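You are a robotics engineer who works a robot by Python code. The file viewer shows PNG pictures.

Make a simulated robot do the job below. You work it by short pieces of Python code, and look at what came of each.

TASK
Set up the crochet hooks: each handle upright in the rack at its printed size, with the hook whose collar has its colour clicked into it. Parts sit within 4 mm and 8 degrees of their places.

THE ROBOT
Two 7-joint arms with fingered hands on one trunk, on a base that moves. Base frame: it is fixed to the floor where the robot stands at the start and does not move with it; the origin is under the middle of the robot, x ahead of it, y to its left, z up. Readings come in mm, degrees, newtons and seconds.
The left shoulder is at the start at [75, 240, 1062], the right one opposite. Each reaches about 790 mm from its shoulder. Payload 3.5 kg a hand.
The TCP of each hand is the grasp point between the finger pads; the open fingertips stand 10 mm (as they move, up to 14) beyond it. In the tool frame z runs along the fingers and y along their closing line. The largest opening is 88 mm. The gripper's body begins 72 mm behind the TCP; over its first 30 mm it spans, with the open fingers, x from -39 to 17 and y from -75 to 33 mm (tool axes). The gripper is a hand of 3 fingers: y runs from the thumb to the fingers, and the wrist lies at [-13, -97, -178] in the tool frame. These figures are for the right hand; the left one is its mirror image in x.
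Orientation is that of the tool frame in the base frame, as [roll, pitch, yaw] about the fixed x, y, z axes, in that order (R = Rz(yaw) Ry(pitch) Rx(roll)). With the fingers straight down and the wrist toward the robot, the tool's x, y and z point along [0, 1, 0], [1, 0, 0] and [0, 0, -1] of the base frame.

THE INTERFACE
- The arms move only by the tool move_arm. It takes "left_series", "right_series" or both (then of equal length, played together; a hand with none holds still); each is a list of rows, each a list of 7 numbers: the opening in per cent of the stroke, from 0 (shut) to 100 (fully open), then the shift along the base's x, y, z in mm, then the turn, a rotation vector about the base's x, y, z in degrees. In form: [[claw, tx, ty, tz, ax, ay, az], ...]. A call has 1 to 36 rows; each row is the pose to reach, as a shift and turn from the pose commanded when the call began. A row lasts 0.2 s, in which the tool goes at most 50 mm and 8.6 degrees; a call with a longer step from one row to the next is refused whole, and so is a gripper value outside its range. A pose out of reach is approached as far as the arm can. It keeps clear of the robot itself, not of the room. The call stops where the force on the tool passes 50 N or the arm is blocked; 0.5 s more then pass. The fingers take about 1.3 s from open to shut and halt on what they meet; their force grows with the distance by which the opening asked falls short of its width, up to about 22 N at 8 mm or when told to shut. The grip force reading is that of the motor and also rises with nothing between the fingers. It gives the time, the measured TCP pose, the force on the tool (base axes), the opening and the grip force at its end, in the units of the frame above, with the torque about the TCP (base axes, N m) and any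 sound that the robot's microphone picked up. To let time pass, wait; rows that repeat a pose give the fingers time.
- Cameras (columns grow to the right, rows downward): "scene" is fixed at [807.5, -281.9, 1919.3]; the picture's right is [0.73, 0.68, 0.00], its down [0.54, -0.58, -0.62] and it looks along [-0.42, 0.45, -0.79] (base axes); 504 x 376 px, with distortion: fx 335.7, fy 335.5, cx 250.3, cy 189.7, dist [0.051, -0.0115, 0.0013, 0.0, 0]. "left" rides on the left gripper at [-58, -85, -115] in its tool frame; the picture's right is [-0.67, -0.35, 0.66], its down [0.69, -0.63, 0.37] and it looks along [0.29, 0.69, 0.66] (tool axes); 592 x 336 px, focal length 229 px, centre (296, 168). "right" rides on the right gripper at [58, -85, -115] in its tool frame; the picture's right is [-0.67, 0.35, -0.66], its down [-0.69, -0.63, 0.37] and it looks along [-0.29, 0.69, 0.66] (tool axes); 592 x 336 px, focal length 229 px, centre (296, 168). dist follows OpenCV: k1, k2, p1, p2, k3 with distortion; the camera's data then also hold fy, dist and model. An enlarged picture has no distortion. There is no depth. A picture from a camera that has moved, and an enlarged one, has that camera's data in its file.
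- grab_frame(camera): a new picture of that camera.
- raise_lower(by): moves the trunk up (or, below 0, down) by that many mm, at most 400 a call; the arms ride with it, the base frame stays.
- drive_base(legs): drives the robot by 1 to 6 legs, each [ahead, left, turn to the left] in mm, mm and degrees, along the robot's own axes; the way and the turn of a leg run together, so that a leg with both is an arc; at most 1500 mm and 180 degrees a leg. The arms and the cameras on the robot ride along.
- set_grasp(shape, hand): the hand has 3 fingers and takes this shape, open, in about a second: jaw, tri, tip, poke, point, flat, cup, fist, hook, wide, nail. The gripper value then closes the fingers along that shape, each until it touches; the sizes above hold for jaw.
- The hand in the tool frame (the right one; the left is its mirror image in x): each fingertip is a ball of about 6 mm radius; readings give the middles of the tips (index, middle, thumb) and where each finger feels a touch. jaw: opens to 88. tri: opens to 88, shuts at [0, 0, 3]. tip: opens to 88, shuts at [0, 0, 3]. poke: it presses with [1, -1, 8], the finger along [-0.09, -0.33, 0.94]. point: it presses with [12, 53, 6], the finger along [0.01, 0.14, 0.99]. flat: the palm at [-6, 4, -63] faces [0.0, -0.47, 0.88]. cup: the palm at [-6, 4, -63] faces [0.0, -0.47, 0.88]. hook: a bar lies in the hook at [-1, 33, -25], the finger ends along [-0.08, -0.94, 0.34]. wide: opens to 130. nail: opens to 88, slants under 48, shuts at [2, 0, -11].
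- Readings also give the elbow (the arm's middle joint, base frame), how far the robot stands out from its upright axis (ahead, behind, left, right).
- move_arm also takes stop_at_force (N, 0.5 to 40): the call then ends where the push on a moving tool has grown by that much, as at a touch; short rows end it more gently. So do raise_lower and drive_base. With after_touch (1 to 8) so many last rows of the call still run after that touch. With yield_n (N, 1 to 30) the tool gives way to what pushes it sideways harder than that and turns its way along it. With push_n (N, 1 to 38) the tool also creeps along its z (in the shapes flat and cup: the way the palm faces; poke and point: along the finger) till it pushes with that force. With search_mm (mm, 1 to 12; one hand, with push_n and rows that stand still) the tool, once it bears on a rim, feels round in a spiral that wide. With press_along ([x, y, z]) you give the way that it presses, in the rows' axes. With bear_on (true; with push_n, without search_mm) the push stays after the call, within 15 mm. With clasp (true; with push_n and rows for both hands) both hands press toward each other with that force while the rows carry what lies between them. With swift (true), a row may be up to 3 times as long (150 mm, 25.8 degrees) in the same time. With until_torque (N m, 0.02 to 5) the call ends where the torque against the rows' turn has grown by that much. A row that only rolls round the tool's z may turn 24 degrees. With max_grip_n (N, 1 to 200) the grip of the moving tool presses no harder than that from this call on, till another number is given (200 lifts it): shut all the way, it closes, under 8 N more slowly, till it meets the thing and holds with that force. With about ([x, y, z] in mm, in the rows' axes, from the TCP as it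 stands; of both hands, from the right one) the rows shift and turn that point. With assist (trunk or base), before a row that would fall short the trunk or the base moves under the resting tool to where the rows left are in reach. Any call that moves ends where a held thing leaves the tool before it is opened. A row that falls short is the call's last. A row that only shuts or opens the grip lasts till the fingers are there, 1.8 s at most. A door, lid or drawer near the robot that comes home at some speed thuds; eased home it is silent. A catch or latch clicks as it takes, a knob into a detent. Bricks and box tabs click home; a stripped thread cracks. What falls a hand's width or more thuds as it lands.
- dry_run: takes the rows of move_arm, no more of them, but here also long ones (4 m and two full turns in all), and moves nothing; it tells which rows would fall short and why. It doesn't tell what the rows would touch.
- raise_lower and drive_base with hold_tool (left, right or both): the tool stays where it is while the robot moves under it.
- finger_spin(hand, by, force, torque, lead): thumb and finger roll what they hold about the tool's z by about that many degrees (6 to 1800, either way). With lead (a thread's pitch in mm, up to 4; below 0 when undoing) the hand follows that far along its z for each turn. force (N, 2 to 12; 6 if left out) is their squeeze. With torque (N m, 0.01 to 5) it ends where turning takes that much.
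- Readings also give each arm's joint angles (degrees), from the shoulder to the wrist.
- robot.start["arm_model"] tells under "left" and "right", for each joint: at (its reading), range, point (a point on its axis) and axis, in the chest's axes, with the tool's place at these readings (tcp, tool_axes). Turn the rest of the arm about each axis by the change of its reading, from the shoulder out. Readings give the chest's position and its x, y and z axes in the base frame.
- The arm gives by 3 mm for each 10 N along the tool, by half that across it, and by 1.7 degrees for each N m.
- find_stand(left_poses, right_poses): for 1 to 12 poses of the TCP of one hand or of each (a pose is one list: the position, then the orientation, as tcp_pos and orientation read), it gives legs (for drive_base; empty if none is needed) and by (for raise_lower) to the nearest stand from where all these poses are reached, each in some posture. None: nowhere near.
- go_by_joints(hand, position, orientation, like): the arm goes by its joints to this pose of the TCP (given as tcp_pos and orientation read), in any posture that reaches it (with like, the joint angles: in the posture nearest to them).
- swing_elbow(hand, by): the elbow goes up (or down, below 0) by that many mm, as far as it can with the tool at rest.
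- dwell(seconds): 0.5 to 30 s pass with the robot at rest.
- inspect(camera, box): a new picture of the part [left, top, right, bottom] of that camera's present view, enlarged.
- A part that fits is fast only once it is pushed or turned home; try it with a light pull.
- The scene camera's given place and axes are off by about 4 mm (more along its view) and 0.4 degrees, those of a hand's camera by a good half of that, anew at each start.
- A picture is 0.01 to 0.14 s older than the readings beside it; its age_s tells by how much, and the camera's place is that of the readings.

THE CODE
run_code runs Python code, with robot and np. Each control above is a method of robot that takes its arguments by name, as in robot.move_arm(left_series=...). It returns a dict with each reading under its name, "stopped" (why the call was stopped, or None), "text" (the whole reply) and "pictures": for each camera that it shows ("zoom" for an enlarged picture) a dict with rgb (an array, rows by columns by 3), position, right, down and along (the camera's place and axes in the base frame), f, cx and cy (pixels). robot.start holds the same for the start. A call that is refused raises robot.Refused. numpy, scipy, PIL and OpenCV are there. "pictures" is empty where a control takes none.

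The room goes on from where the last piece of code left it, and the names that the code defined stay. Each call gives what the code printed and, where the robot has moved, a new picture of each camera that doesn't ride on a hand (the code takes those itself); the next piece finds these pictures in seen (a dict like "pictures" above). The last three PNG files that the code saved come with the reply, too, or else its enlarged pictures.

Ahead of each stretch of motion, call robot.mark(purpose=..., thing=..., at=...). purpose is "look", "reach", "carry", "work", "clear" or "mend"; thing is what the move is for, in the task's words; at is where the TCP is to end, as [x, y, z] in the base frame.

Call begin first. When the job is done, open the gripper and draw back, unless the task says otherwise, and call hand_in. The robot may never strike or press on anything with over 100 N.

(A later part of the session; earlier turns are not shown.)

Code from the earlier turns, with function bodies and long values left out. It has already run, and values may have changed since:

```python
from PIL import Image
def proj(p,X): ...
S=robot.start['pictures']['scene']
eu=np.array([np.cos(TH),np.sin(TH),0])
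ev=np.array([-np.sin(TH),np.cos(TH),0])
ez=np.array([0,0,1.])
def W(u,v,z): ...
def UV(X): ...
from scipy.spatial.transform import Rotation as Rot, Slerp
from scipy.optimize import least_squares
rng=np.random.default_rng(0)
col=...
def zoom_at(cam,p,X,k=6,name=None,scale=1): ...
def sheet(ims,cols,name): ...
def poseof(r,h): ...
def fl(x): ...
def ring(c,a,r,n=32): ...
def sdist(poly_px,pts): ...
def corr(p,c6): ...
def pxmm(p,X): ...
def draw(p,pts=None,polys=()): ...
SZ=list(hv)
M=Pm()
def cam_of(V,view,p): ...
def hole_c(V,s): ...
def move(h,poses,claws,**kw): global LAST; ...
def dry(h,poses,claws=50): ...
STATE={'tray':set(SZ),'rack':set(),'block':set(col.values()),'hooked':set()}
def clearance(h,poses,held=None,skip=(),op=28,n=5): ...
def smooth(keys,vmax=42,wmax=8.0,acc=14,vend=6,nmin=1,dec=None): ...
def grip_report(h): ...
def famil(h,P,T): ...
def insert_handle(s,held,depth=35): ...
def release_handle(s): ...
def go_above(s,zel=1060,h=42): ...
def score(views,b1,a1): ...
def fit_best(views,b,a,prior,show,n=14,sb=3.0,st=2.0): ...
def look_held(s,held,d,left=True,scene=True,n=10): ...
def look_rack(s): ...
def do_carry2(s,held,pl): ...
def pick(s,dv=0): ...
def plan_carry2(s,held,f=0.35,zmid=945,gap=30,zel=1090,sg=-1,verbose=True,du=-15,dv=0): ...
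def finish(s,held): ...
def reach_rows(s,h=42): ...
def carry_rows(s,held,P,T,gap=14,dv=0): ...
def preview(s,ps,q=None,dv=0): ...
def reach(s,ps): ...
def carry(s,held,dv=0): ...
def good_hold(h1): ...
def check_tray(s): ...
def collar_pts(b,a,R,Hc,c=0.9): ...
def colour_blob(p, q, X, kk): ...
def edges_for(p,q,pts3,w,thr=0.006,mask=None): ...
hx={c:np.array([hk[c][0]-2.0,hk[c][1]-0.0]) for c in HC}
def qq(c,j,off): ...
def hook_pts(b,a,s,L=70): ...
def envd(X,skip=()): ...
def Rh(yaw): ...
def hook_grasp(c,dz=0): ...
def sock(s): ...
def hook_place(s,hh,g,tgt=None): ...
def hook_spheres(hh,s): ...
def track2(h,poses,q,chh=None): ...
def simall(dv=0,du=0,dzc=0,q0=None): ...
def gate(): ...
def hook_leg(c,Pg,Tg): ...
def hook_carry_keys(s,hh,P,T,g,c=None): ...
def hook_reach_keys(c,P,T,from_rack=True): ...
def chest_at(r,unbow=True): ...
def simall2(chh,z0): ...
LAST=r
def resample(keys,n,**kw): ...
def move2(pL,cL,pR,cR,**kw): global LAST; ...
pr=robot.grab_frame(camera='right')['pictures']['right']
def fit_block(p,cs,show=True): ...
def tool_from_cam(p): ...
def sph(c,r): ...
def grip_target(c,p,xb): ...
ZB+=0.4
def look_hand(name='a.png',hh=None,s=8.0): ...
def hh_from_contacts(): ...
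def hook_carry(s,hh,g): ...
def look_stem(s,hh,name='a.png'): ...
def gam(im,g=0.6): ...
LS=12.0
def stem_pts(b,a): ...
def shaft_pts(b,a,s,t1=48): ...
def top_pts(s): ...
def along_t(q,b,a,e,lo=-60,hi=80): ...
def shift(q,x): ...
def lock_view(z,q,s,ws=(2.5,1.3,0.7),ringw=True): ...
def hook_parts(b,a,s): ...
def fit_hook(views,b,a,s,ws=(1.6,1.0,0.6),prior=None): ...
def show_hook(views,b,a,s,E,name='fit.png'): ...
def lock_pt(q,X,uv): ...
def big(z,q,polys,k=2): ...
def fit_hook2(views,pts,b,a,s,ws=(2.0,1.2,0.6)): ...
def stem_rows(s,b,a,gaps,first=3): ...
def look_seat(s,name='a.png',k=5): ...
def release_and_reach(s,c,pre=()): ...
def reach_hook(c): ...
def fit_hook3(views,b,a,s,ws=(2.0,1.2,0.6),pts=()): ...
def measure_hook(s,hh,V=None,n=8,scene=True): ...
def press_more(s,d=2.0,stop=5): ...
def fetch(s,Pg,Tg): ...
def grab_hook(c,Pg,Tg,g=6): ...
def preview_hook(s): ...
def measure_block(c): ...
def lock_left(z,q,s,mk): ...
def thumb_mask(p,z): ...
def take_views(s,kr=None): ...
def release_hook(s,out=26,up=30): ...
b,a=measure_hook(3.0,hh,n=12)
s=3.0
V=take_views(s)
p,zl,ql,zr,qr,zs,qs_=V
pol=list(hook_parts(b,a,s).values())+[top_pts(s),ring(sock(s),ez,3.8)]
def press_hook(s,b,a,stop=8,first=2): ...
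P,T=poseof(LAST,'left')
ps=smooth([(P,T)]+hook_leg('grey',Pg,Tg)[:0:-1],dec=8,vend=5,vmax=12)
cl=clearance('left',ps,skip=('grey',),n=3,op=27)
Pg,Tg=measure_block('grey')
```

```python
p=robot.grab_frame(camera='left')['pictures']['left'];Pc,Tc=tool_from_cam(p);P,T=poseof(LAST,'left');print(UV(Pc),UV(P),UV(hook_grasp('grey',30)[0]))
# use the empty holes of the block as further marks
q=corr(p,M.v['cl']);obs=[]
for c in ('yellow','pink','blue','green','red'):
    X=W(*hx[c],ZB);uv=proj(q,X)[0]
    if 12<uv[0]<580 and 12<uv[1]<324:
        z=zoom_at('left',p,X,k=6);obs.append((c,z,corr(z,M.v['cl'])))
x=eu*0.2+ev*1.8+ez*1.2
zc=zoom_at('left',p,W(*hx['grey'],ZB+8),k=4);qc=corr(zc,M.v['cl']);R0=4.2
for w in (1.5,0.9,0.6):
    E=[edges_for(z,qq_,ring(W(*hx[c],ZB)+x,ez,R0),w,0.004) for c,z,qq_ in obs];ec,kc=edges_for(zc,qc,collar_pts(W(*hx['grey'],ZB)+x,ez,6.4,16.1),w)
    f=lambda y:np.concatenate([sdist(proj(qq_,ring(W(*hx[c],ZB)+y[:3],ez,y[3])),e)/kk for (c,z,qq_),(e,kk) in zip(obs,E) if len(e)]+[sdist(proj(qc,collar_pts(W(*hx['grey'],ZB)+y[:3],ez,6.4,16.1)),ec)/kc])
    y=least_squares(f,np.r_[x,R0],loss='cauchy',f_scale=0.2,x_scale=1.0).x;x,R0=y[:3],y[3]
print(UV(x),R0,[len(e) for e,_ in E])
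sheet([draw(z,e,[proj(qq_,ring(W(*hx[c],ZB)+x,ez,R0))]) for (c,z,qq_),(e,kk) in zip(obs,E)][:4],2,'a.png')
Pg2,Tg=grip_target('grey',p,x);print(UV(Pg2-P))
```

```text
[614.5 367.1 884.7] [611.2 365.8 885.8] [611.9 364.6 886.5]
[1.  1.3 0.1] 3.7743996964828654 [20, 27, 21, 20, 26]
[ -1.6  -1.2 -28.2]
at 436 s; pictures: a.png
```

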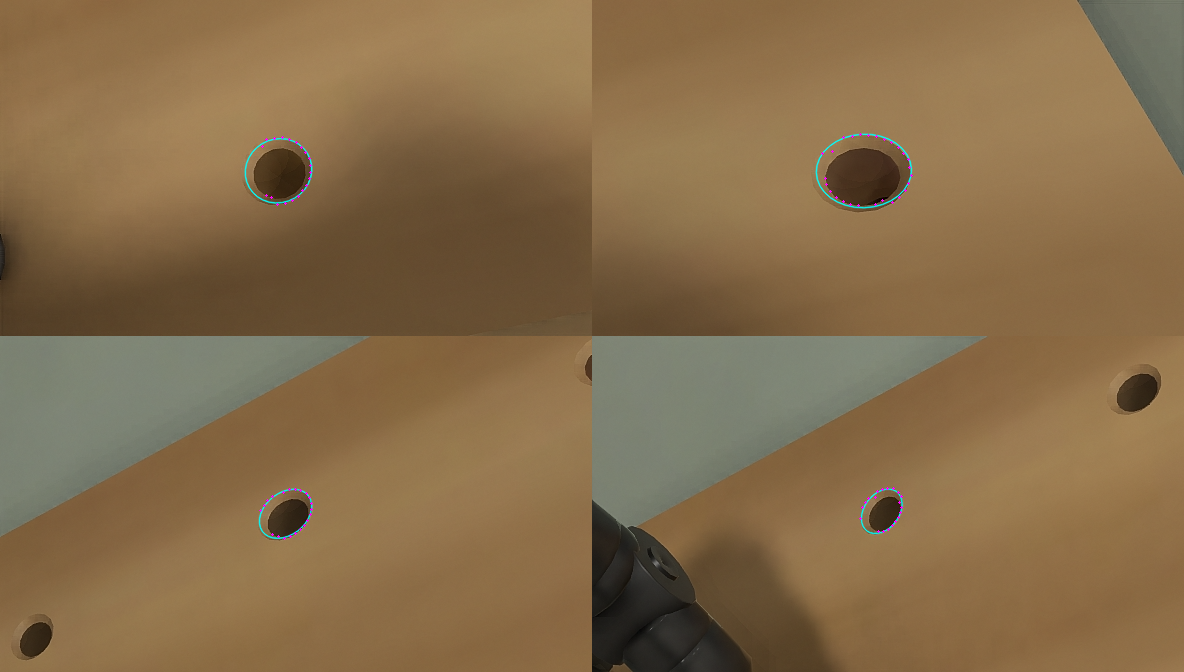

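```python
def grab_hook(c,Pg,Tg,g=6):
    P,T=poseof(LAST,'left')
    ps=smooth([(P,T),(Pg+ez*15,Tg),(Pg,Tg)],vmax=10,acc=8,dec=4,vend=2)
    r=move('left',ps,[31,30,29]+[28]*(len(ps)-3),stop_at_force=4)
    assert r['stopped'] is None
    P,T=poseof(LAST,'left')
    r=move('left',[(P,T)]*6,[14,0,0,0,0,0],max_grip_n=g);return grip_report('left')
hh=fetch(2.5,Pg2,Tg)
b,a=measure_hook(2.5,hh,n=12)
s=2.5;V=take_views(s);p,zl,ql,zr,qr,zs,qs_=V
pol=list(hook_parts(b,a,s).values())+[top_pts(s),ring(sock(s),ez,3.8)]
Image.fromarray(np.hstack([big(zr,qr,pol,4)[200:850,600:1400],big(zl,ql,pol,3)[150:800,500:1300]])).save('a.png')
```

```text
t 437.3 stop None uvz [610.6 364.8 856.9] F [-0.9  1.1 -0.8] w 25.9 g 0.0 q [ 16.  76. -32. 100. 121. -54. -46.] elb [ 317.  550. 1127.]
   > left joints allow a turn about the tool's z of: [210.0, -20.0]
 t 439.6 stop None uvz [610.6 364.8 856.9] F [-0.6  0.3  0.5] w 7.2 g 5.0 q [ 16.  76. -32. 100. 121. -54. -46.] elb [ 317.  550. 1127.]
   > left_mean force: [-0.11, 0.09, 0.15]
   > left_touch: [[-3.8, 5.4, 3.3], [5.3, 4.0, 2.7], [0.0, -4.6, 3.5]]
   > right_mean force: [-0.04, 0.08, 0.03]
   > left joints allow a turn about the tool's z of: [210.0, -20.0]
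  tips [[-6.2, 10.0, 2.1], [10.2, 8.0, 3.4], [0.2, -9.9, 1.9]] contact minus tip z [ 1.2 -0.7  1.6] mean 1.1 span 19.2
  hh [ 0.6  0.2 12.8]
11 (array([ 51.,  61., -49.,  93.,  83., -57.,  26.]), array([ 446.,  484., 1131.]), np.float64(0.0)) [('index', 'hook3.0', 21, 6), ('held', 'hook3.0', 34, 7)] (130, 'hook3.0')
 t 442.3 stop None uvz [772.  267.7 961.6] F [-0.6 -0.4 -0.5] w 7.8 g 6.1 q [ 52.  63. -47.  96.  85. -61.  28.] elb [ 445.  491. 1138.]
   > left_touch: [[-3.2, 6.2, 3.4], [6.3, 3.6, 2.1], [0.7, -4.8, 2.3]]
   > left joints allow a turn about the tool's z of: [110.0, -100.0]
  tips [[-5.4, 9.7, 2.7], [10.4, 7.7, 2.1], [0.2, -9.9, 1.9]] contact minus tip z [0.7 0.  0.4] mean 0.4 span 18.9
  locks [-1.2  0.5] [-1.1 -0.4]
  scores [165, 165, 164, 163, 163, 163, 119, 111, 111, 109, 94, 67] 
  tips [[0.9, -1.0, 6.4], [0.9, -1.0, 6.4], [0.9, -1.0, 6.4]] lean [-1.2 -0.3] in tool [0.4 0.8 2.7]
  locks [-1.2  0.5] [-1.1 -0.5]
at 442 s; pictures: scene, fit.png, a.png
```

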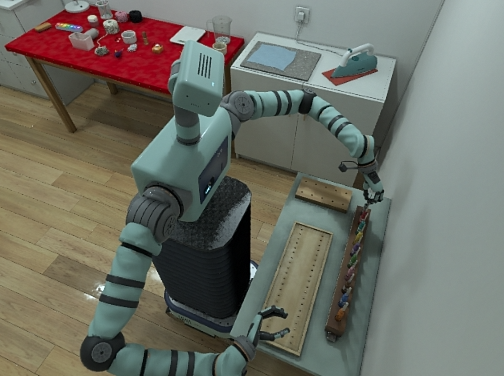

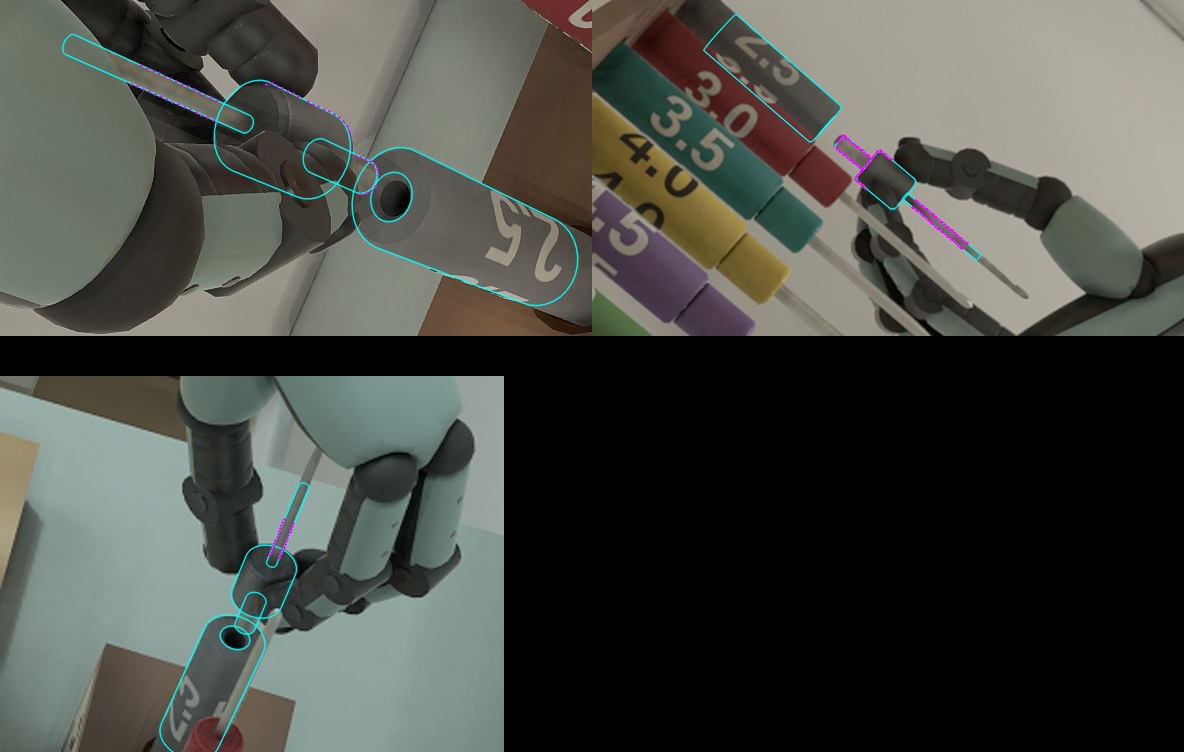

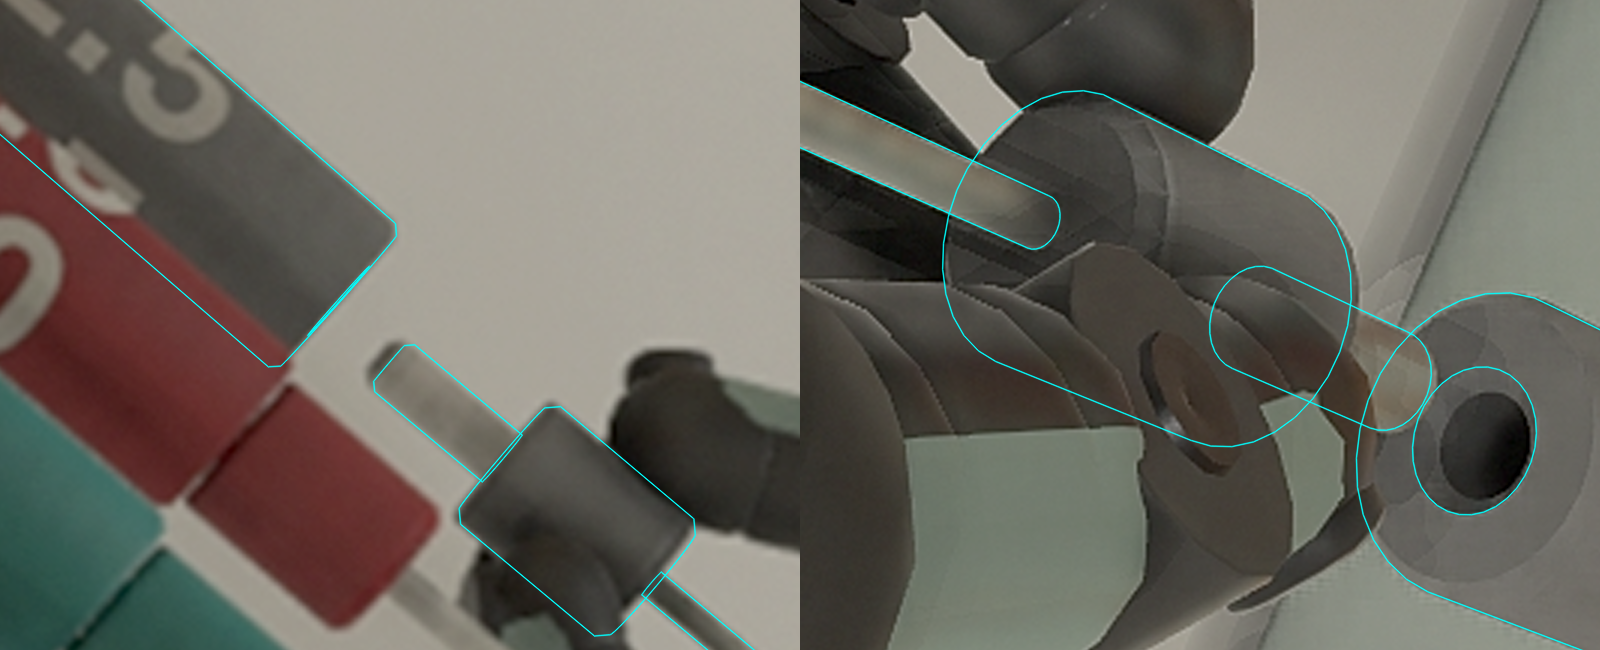

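```python
ok=press_hook(2.5,b,a)
```

```text
t 444.7 stop None uvz [771.9 267.5 940.3] F [-0.3 -0.4  4.9] w 7.3 g 5.6 q [ 50.  61. -47.  93.  84. -59.  26.] elb [ 445.  489. 1127.]
   > left_touch: [[-2.9, 5.7, 3.6], [6.0, 4.4, 3.2], [0.4, -4.4, 2.4]]
   > left joints allow a turn about the tool's z of: [100.0, -100.0]
   > heard: snap
  tip [  0.4  -1.5 -14.9] heard snap
at 445 s; pictures: scene, seat.png
```

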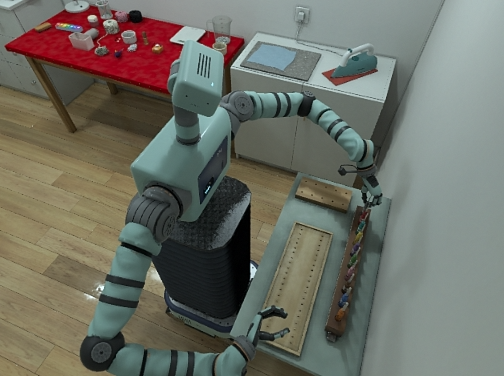

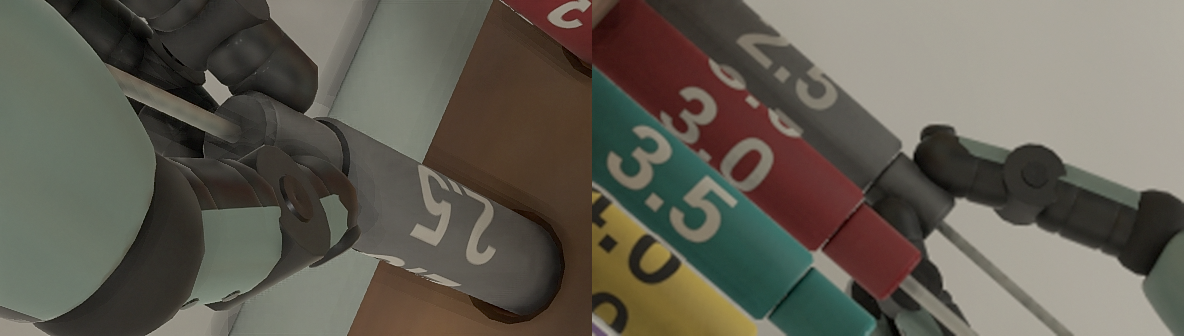

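```python
P,T=poseof(LAST,'left');X=T[:,0].copy();X[2]=0;X/=np.linalg.norm(X)
Pe=W(630,370,1030);Te=Rh(-58)
keys=[(P,T),(P+ez*14+X*2,T),(P+ez*36+X*26+ev*18,T),(W(740,345,1015),Slerp([0,1],Rot.from_matrix([T,Te]))(0.3).as_matrix()),(Pe,Te)]
ps=[(P,T)]+smooth(keys,vend=8);STATE['hooked'].add(2.5)
cl=clearance('left',ps[4:],n=3,op=27);o=track2('left',ps,LAST['left_joint angles']);d=dry('left',ps,31);print(len(ps),cl,o[-1],d.split('\n')[0])
assert cl[0][2]>=12 and d.startswith('every row is in reach')
robot.mark(purpose='clear',thing='grey hook',at=fl(Pe))
claws=[31]*7+list(np.linspace(40,70,len(ps)-7))
r=move('left',ps,claws)
pl=robot.grab_frame(camera='left')['pictures']['left'];pr=robot.grab_frame(camera='right')['pictures']['right']
z1=zoom_at('left',pl,sock(5.0),k=2.0);z2=zoom_at('right',pr,sock(6.0),k=2.3);z3=zoom_at('scene',S,sock(4.75-0.25)-ev*25,k=2.5)
Image.fromarray(big(z1,None,[])).save('a.png');Image.fromarray(big(z2,None,[])).save('b.png');Image.fromarray(big(z3,None,[])).save('c.png')
```

```text
9 [('index', 'hook2.5', 48, 0), ('middle', 'hook2.5', 60, 0), ('middle', 'wall', 81, 0)] (array([ 26.,  94., -25., 108., 136., -62., -27.]), array([ 315.,  558., 1231.]), np.float64(0.0)) every row is in reach
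 t 448.9 stop None uvz [ 630.5  372.  1028.7] F [-0.3 -0.6 -0.2] w 59.5 g 0.1 q [ 25.  94. -24. 109. 135. -62. -26.] elb [ 313.  558. 1231.]
   > left joints allow a turn about the tool's z of: [60.0, -120.0]
at 449 s; pictures: scene, a.png, b.png, c.png
```

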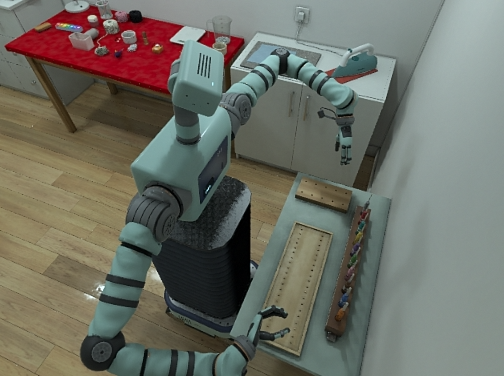

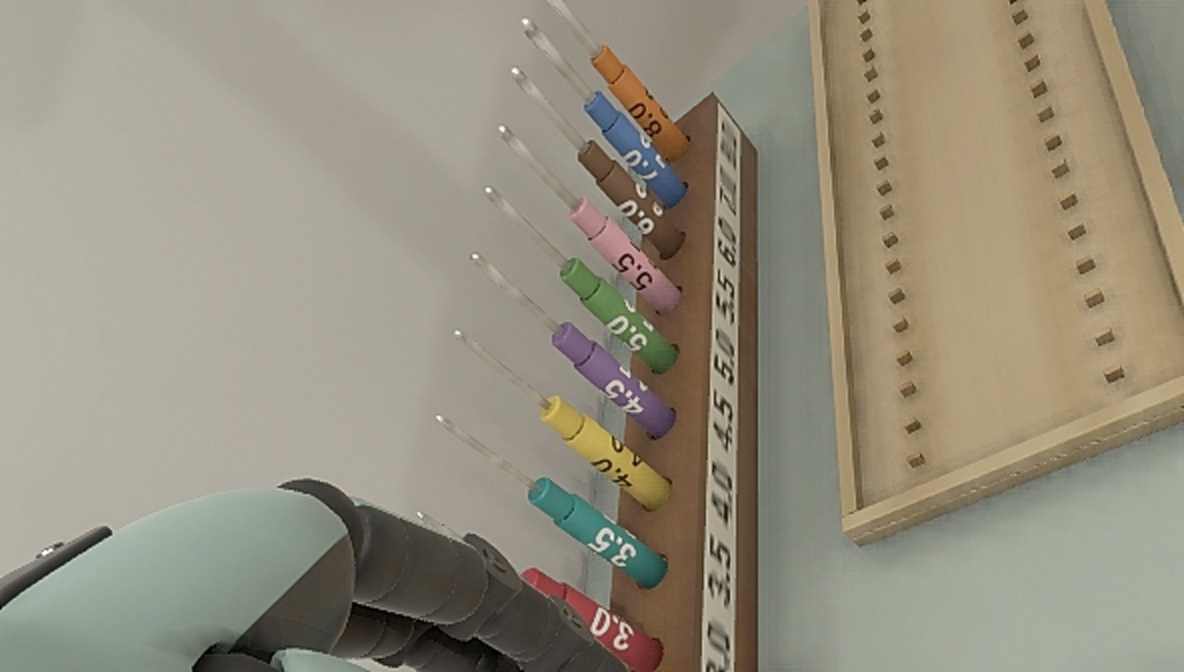

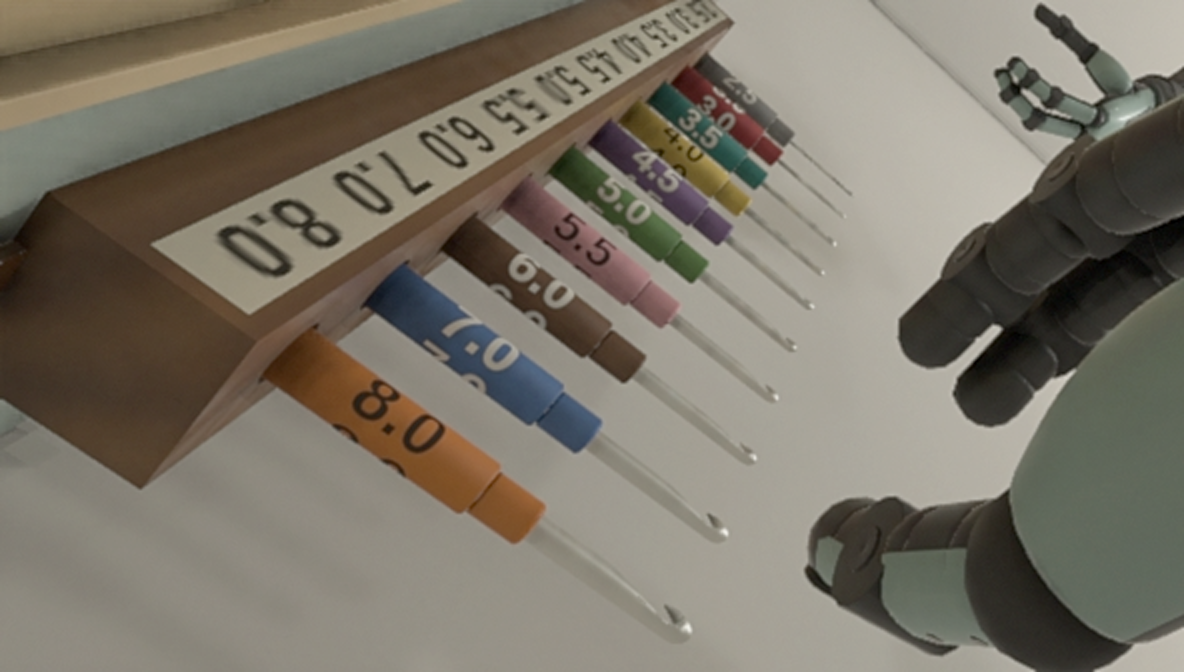

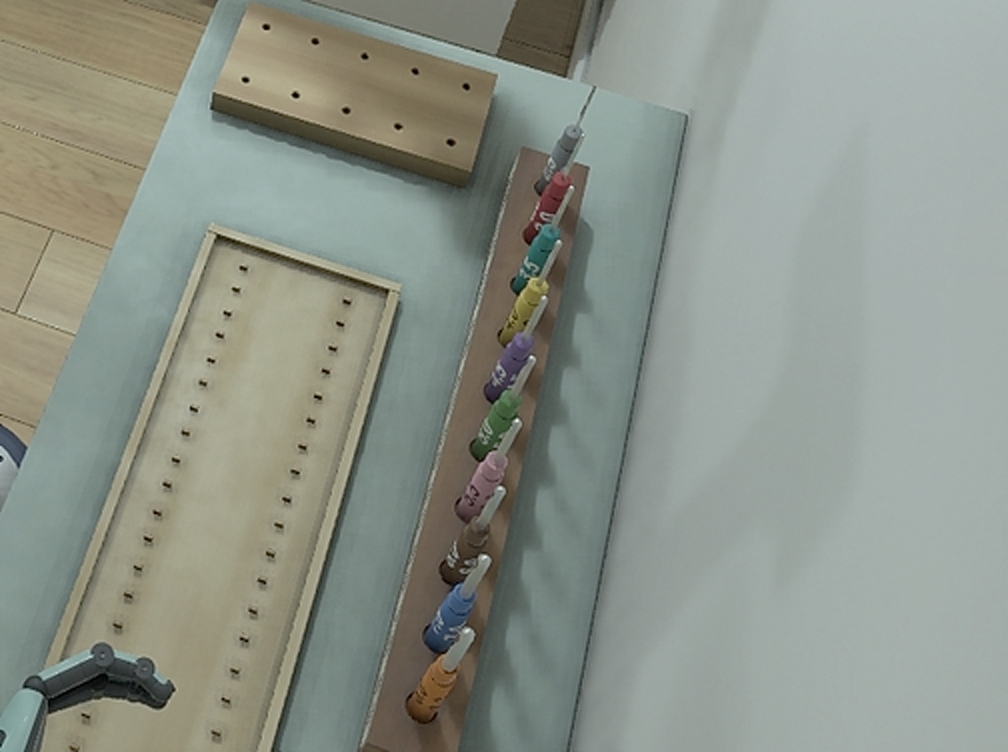

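```python
ims=[]
for s in SZ:
    X=sock(s)+ez*15;dist=np.linalg.norm(pr['position']-X)
    zr=zoom_at('right',pr,X,k=min(9,max(3,dist/85)));qr=shift(corr(zr,M.v['cr']),(-0.8,-1.0))
    zs=zoom_at('scene',S,X,k=8);qs_=cam_of(M.v,'s',zs)
    views=[(zr,qr,{'collar':(3,18,0),'shaft':(20,42,0)},[]),(zs,qs_,{'collar':(3,18,0),'shaft':(20,42,0)},[])]
    res=[fit_hook3(views,sock(s)+ez*0.3+(k>0)*rng.normal(size=3)*0.8,ez.copy(),s) for k in range(4)];res.sort(key=lambda x:-x[0]);sc,b,a,E=res[0]
    print(s,col[s],'collar foot off',UV(b-sock(s)),'lean %.1f deg'%np.degrees(np.arccos(a[2])),round(sc))
    nom=[top_pts(s),collar_pts(sock(s),ez,6.4,16.1),hook_pts(sock(s),ez,s)]
    ims.append(draw(zr,None,[proj(qr,x) for x in nom])[:,96:496])
Image.fromarray(np.vstack([np.hstack(ims[:4]),np.hstack(ims[4:8]),np.hstack(ims[8:]+[np.zeros_like(ims[0])]*2)])).save('a.png')
s0=robot.start['pictures']['scene']['rgb'];s1=robot.grab_frame(camera='scene')['pictures']['scene']['rgb']
Image.fromarray(np.hstack([s0,s1])).resize((1512,564),Image.LANCZOS).save('b.png')
```

```text
2.5 grey collar foot off [1.  7.  1.4] lean 0.2 deg 117
3.0 red collar foot off [0.5 6.1 1.6] lean 0.5 deg 117
3.5 teal collar foot off [1.1 4.8 1.5] lean 0.3 deg 123
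4.0 yellow collar foot off [1.1 3.8 1.3] lean 0.6 deg 123
4.5 purple collar foot off [0.1 3.7 1.1] lean 0.3 deg 125
5.0 green collar foot off [1.  3.7 0.8] lean 0.1 deg 122
5.5 pink collar foot off [0.9 2.8 0.8] lean 0.5 deg 119
6.0 brown collar foot off [0.3 1.6 0.5] lean 0.2 deg 117
7.0 blue collar foot off [0.6 1.8 0.3] lean 0.8 deg 125
8.0 orange collar foot off [0.6 1.8 0.2] lean 0.6 deg 120
at 449 s; pictures: a.png, b.png
```

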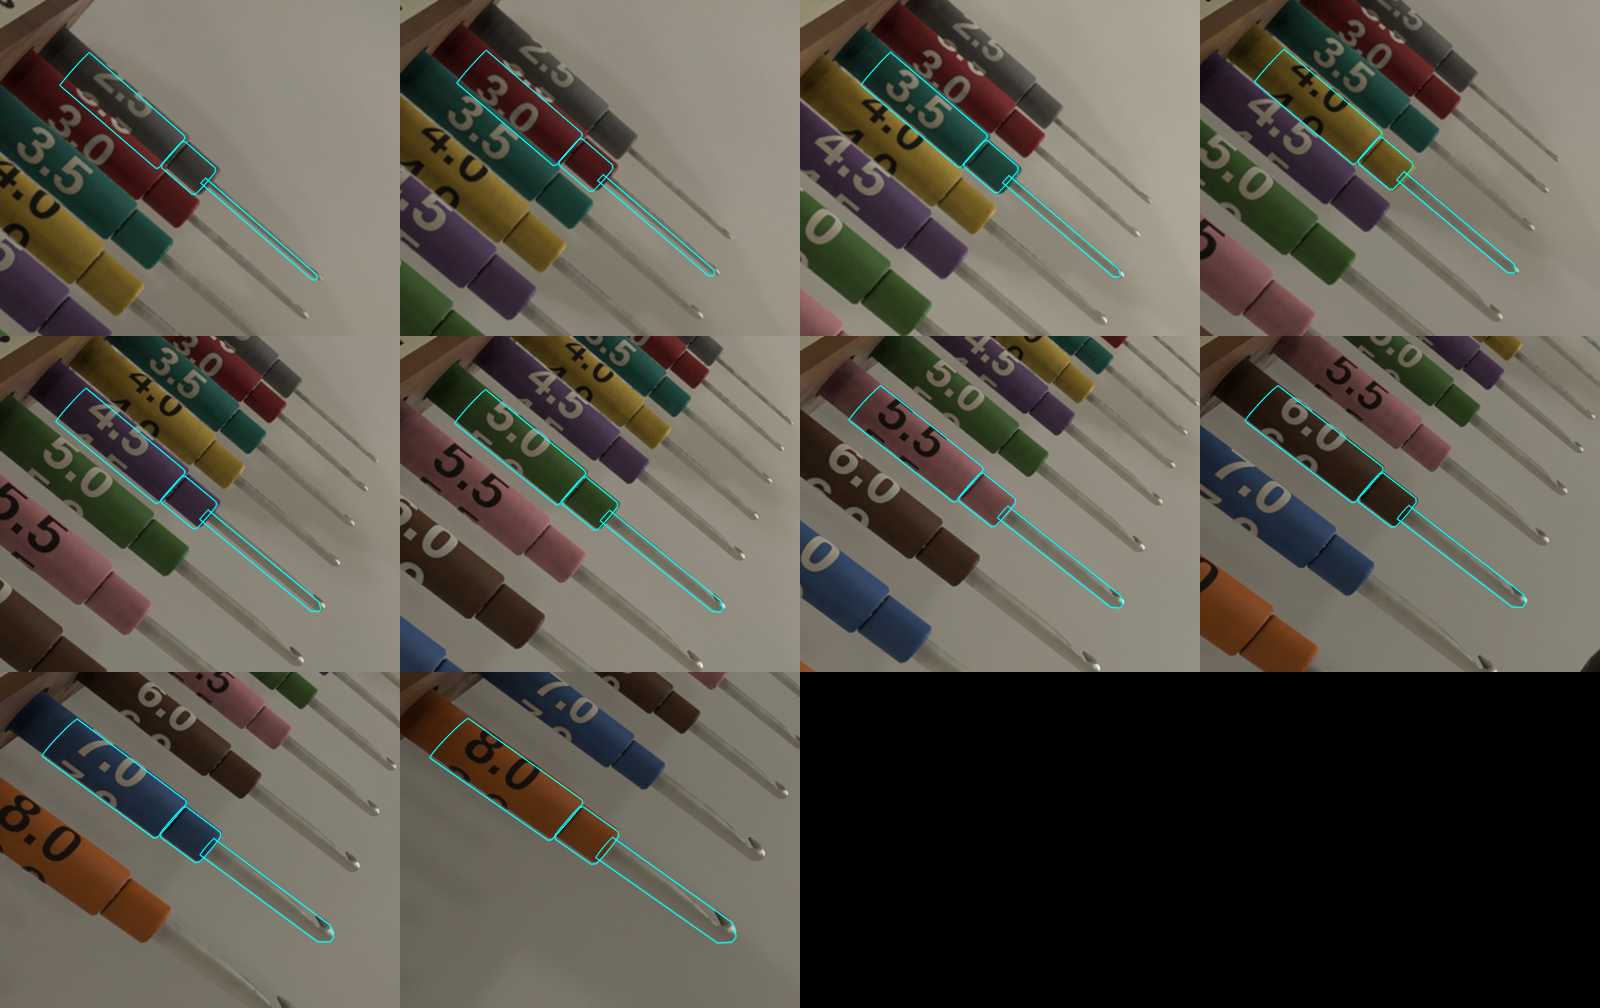

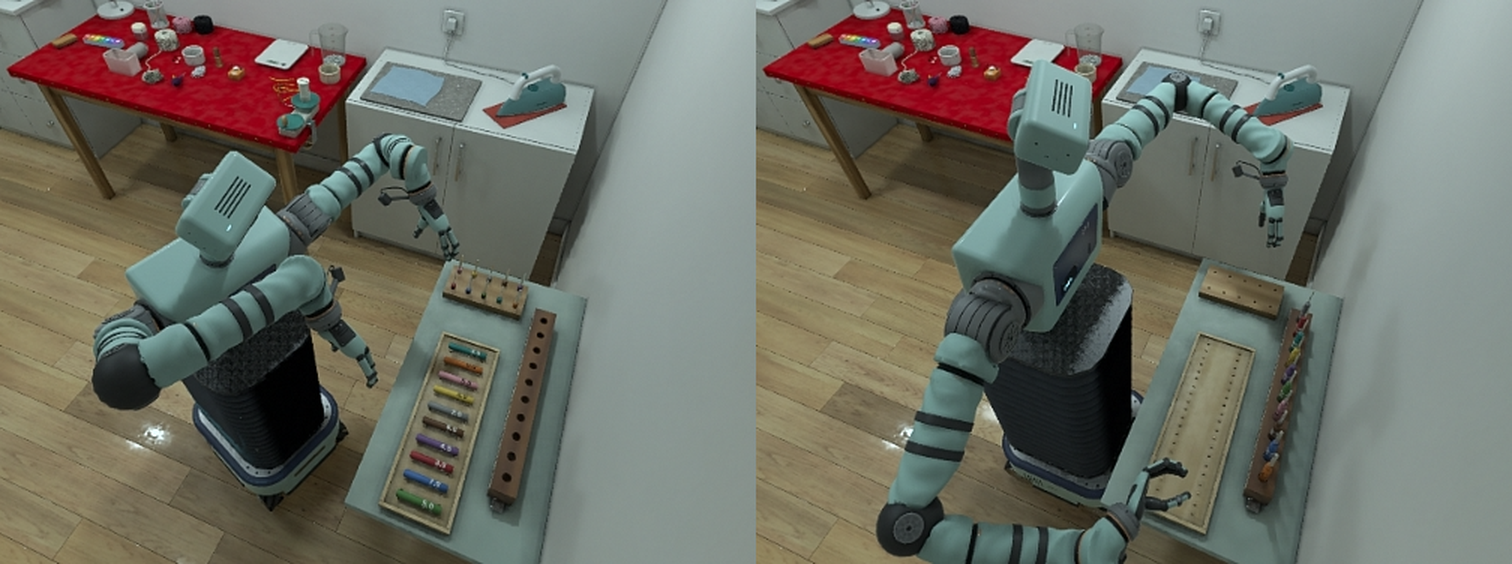

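```python
pl=robot.grab_frame(camera='left')['pictures']['left'];ims=[]
for s in SZ:
    X=sock(s)+ez*8;zs=zoom_at('scene',S,sock(s)-ez*10,k=10);qs_=cam_of(M.v,'s',zs)
    # height from the side view, place from the scene view
    zr=zoom_at('right',pr,X,k=8);qr=shift(corr(zr,M.v['cr']),(-0.8,-1.0));x=np.zeros(2)
    for w in (1.6,1.0,0.6):
        pts=lambda x:collar_pts(sock(s)+ez*0.4+eu*x[0]+ev*x[1],ez,6.4,16.1)
        e,kk=edges_for(zs,qs_,pts(x),w);t=along_t(qs_,sock(s),ez,e);e=e[t>5]
        x=least_squares(lambda x:np.r_[sdist(proj(qs_,pts(x)),e)/kk,x*0.05],x,loss='cauchy',f_scale=0.2,x_scale=1.0).x
    print(s,'collar off its hole (u,v)',x.round(1))
    ims.append(draw(zs,None,[proj(qs_,p_) for p_ in (collar_pts(sock(s),ez,6.4,16.1),ring(hole_c(M.v,s),ez,10.1))])[30:346,122:382])
Image.fromarray(np.vstack([np.hstack(ims[:5]),np.hstack(ims[5:])])).save('a.png')
z=zoom_at('left',pl,sock(5.0),k=2.0);q=corr(z,M.v['cl'])
Image.fromarray(big(z,q,[p_ for s in SZ[1:] for p_ in (collar_pts(sock(s),ez,6.4,16.1),hook_pts(sock(s),ez,s),ring(hole_c(M.v,s),ez,10.1))])).save('b.png')
```

```text
2.5 collar off its hole (u,v) [ 0.2 -0.3]
3.0 collar off its hole (u,v) [-0.4  0.4]
3.5 collar off its hole (u,v) [0.4 0.1]
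4.0 collar off its hole (u,v) [0.5 0. ]
4.5 collar off its hole (u,v) [-0.4  0.5]
5.0 collar off its hole (u,v) [0.5 0.9]
5.5 collar off its hole (u,v) [0.7 0.9]
6.0 collar off its hole (u,v) [-0.  -0.1]
7.0 collar off its hole (u,v) [0.6 0.6]
8.0 collar off its hole (u,v) [0.6 0.6]
at 449 s; pictures: a.png, b.png
```

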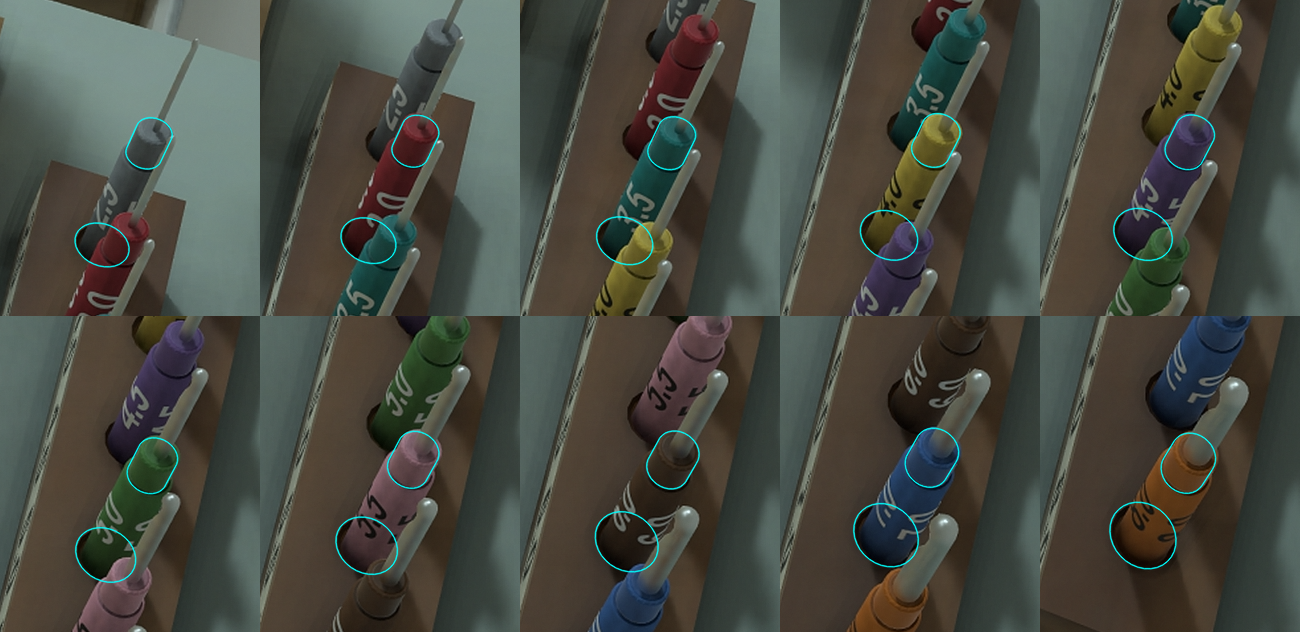

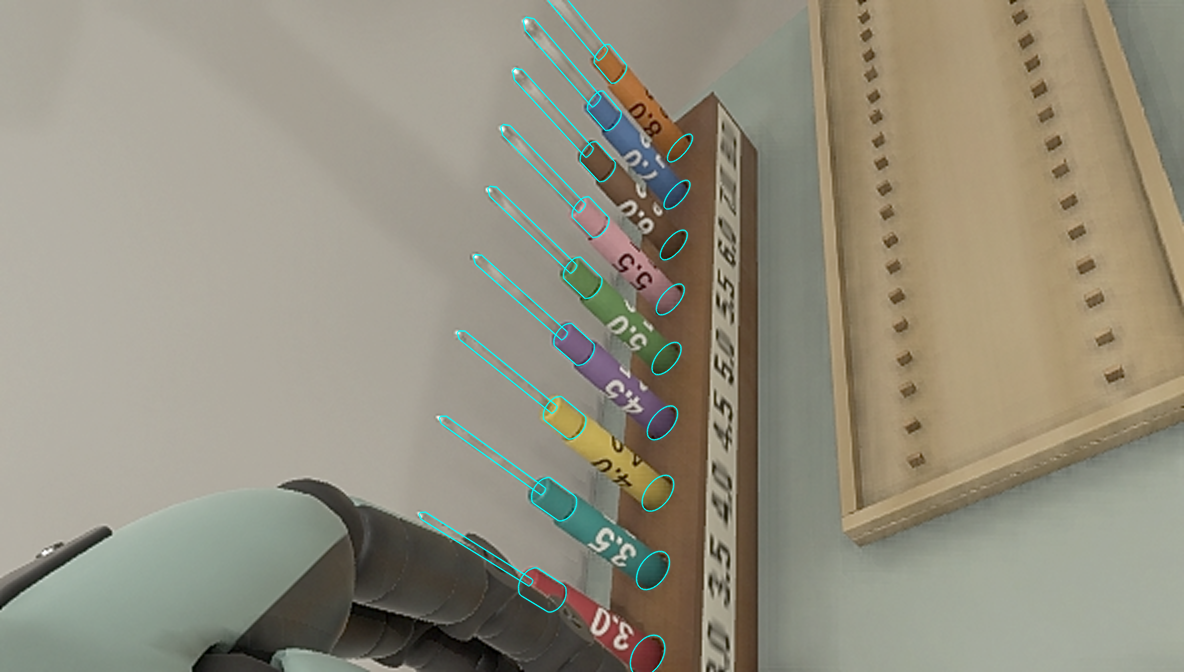

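Request:
hand_in()

```text
Handed in.
```

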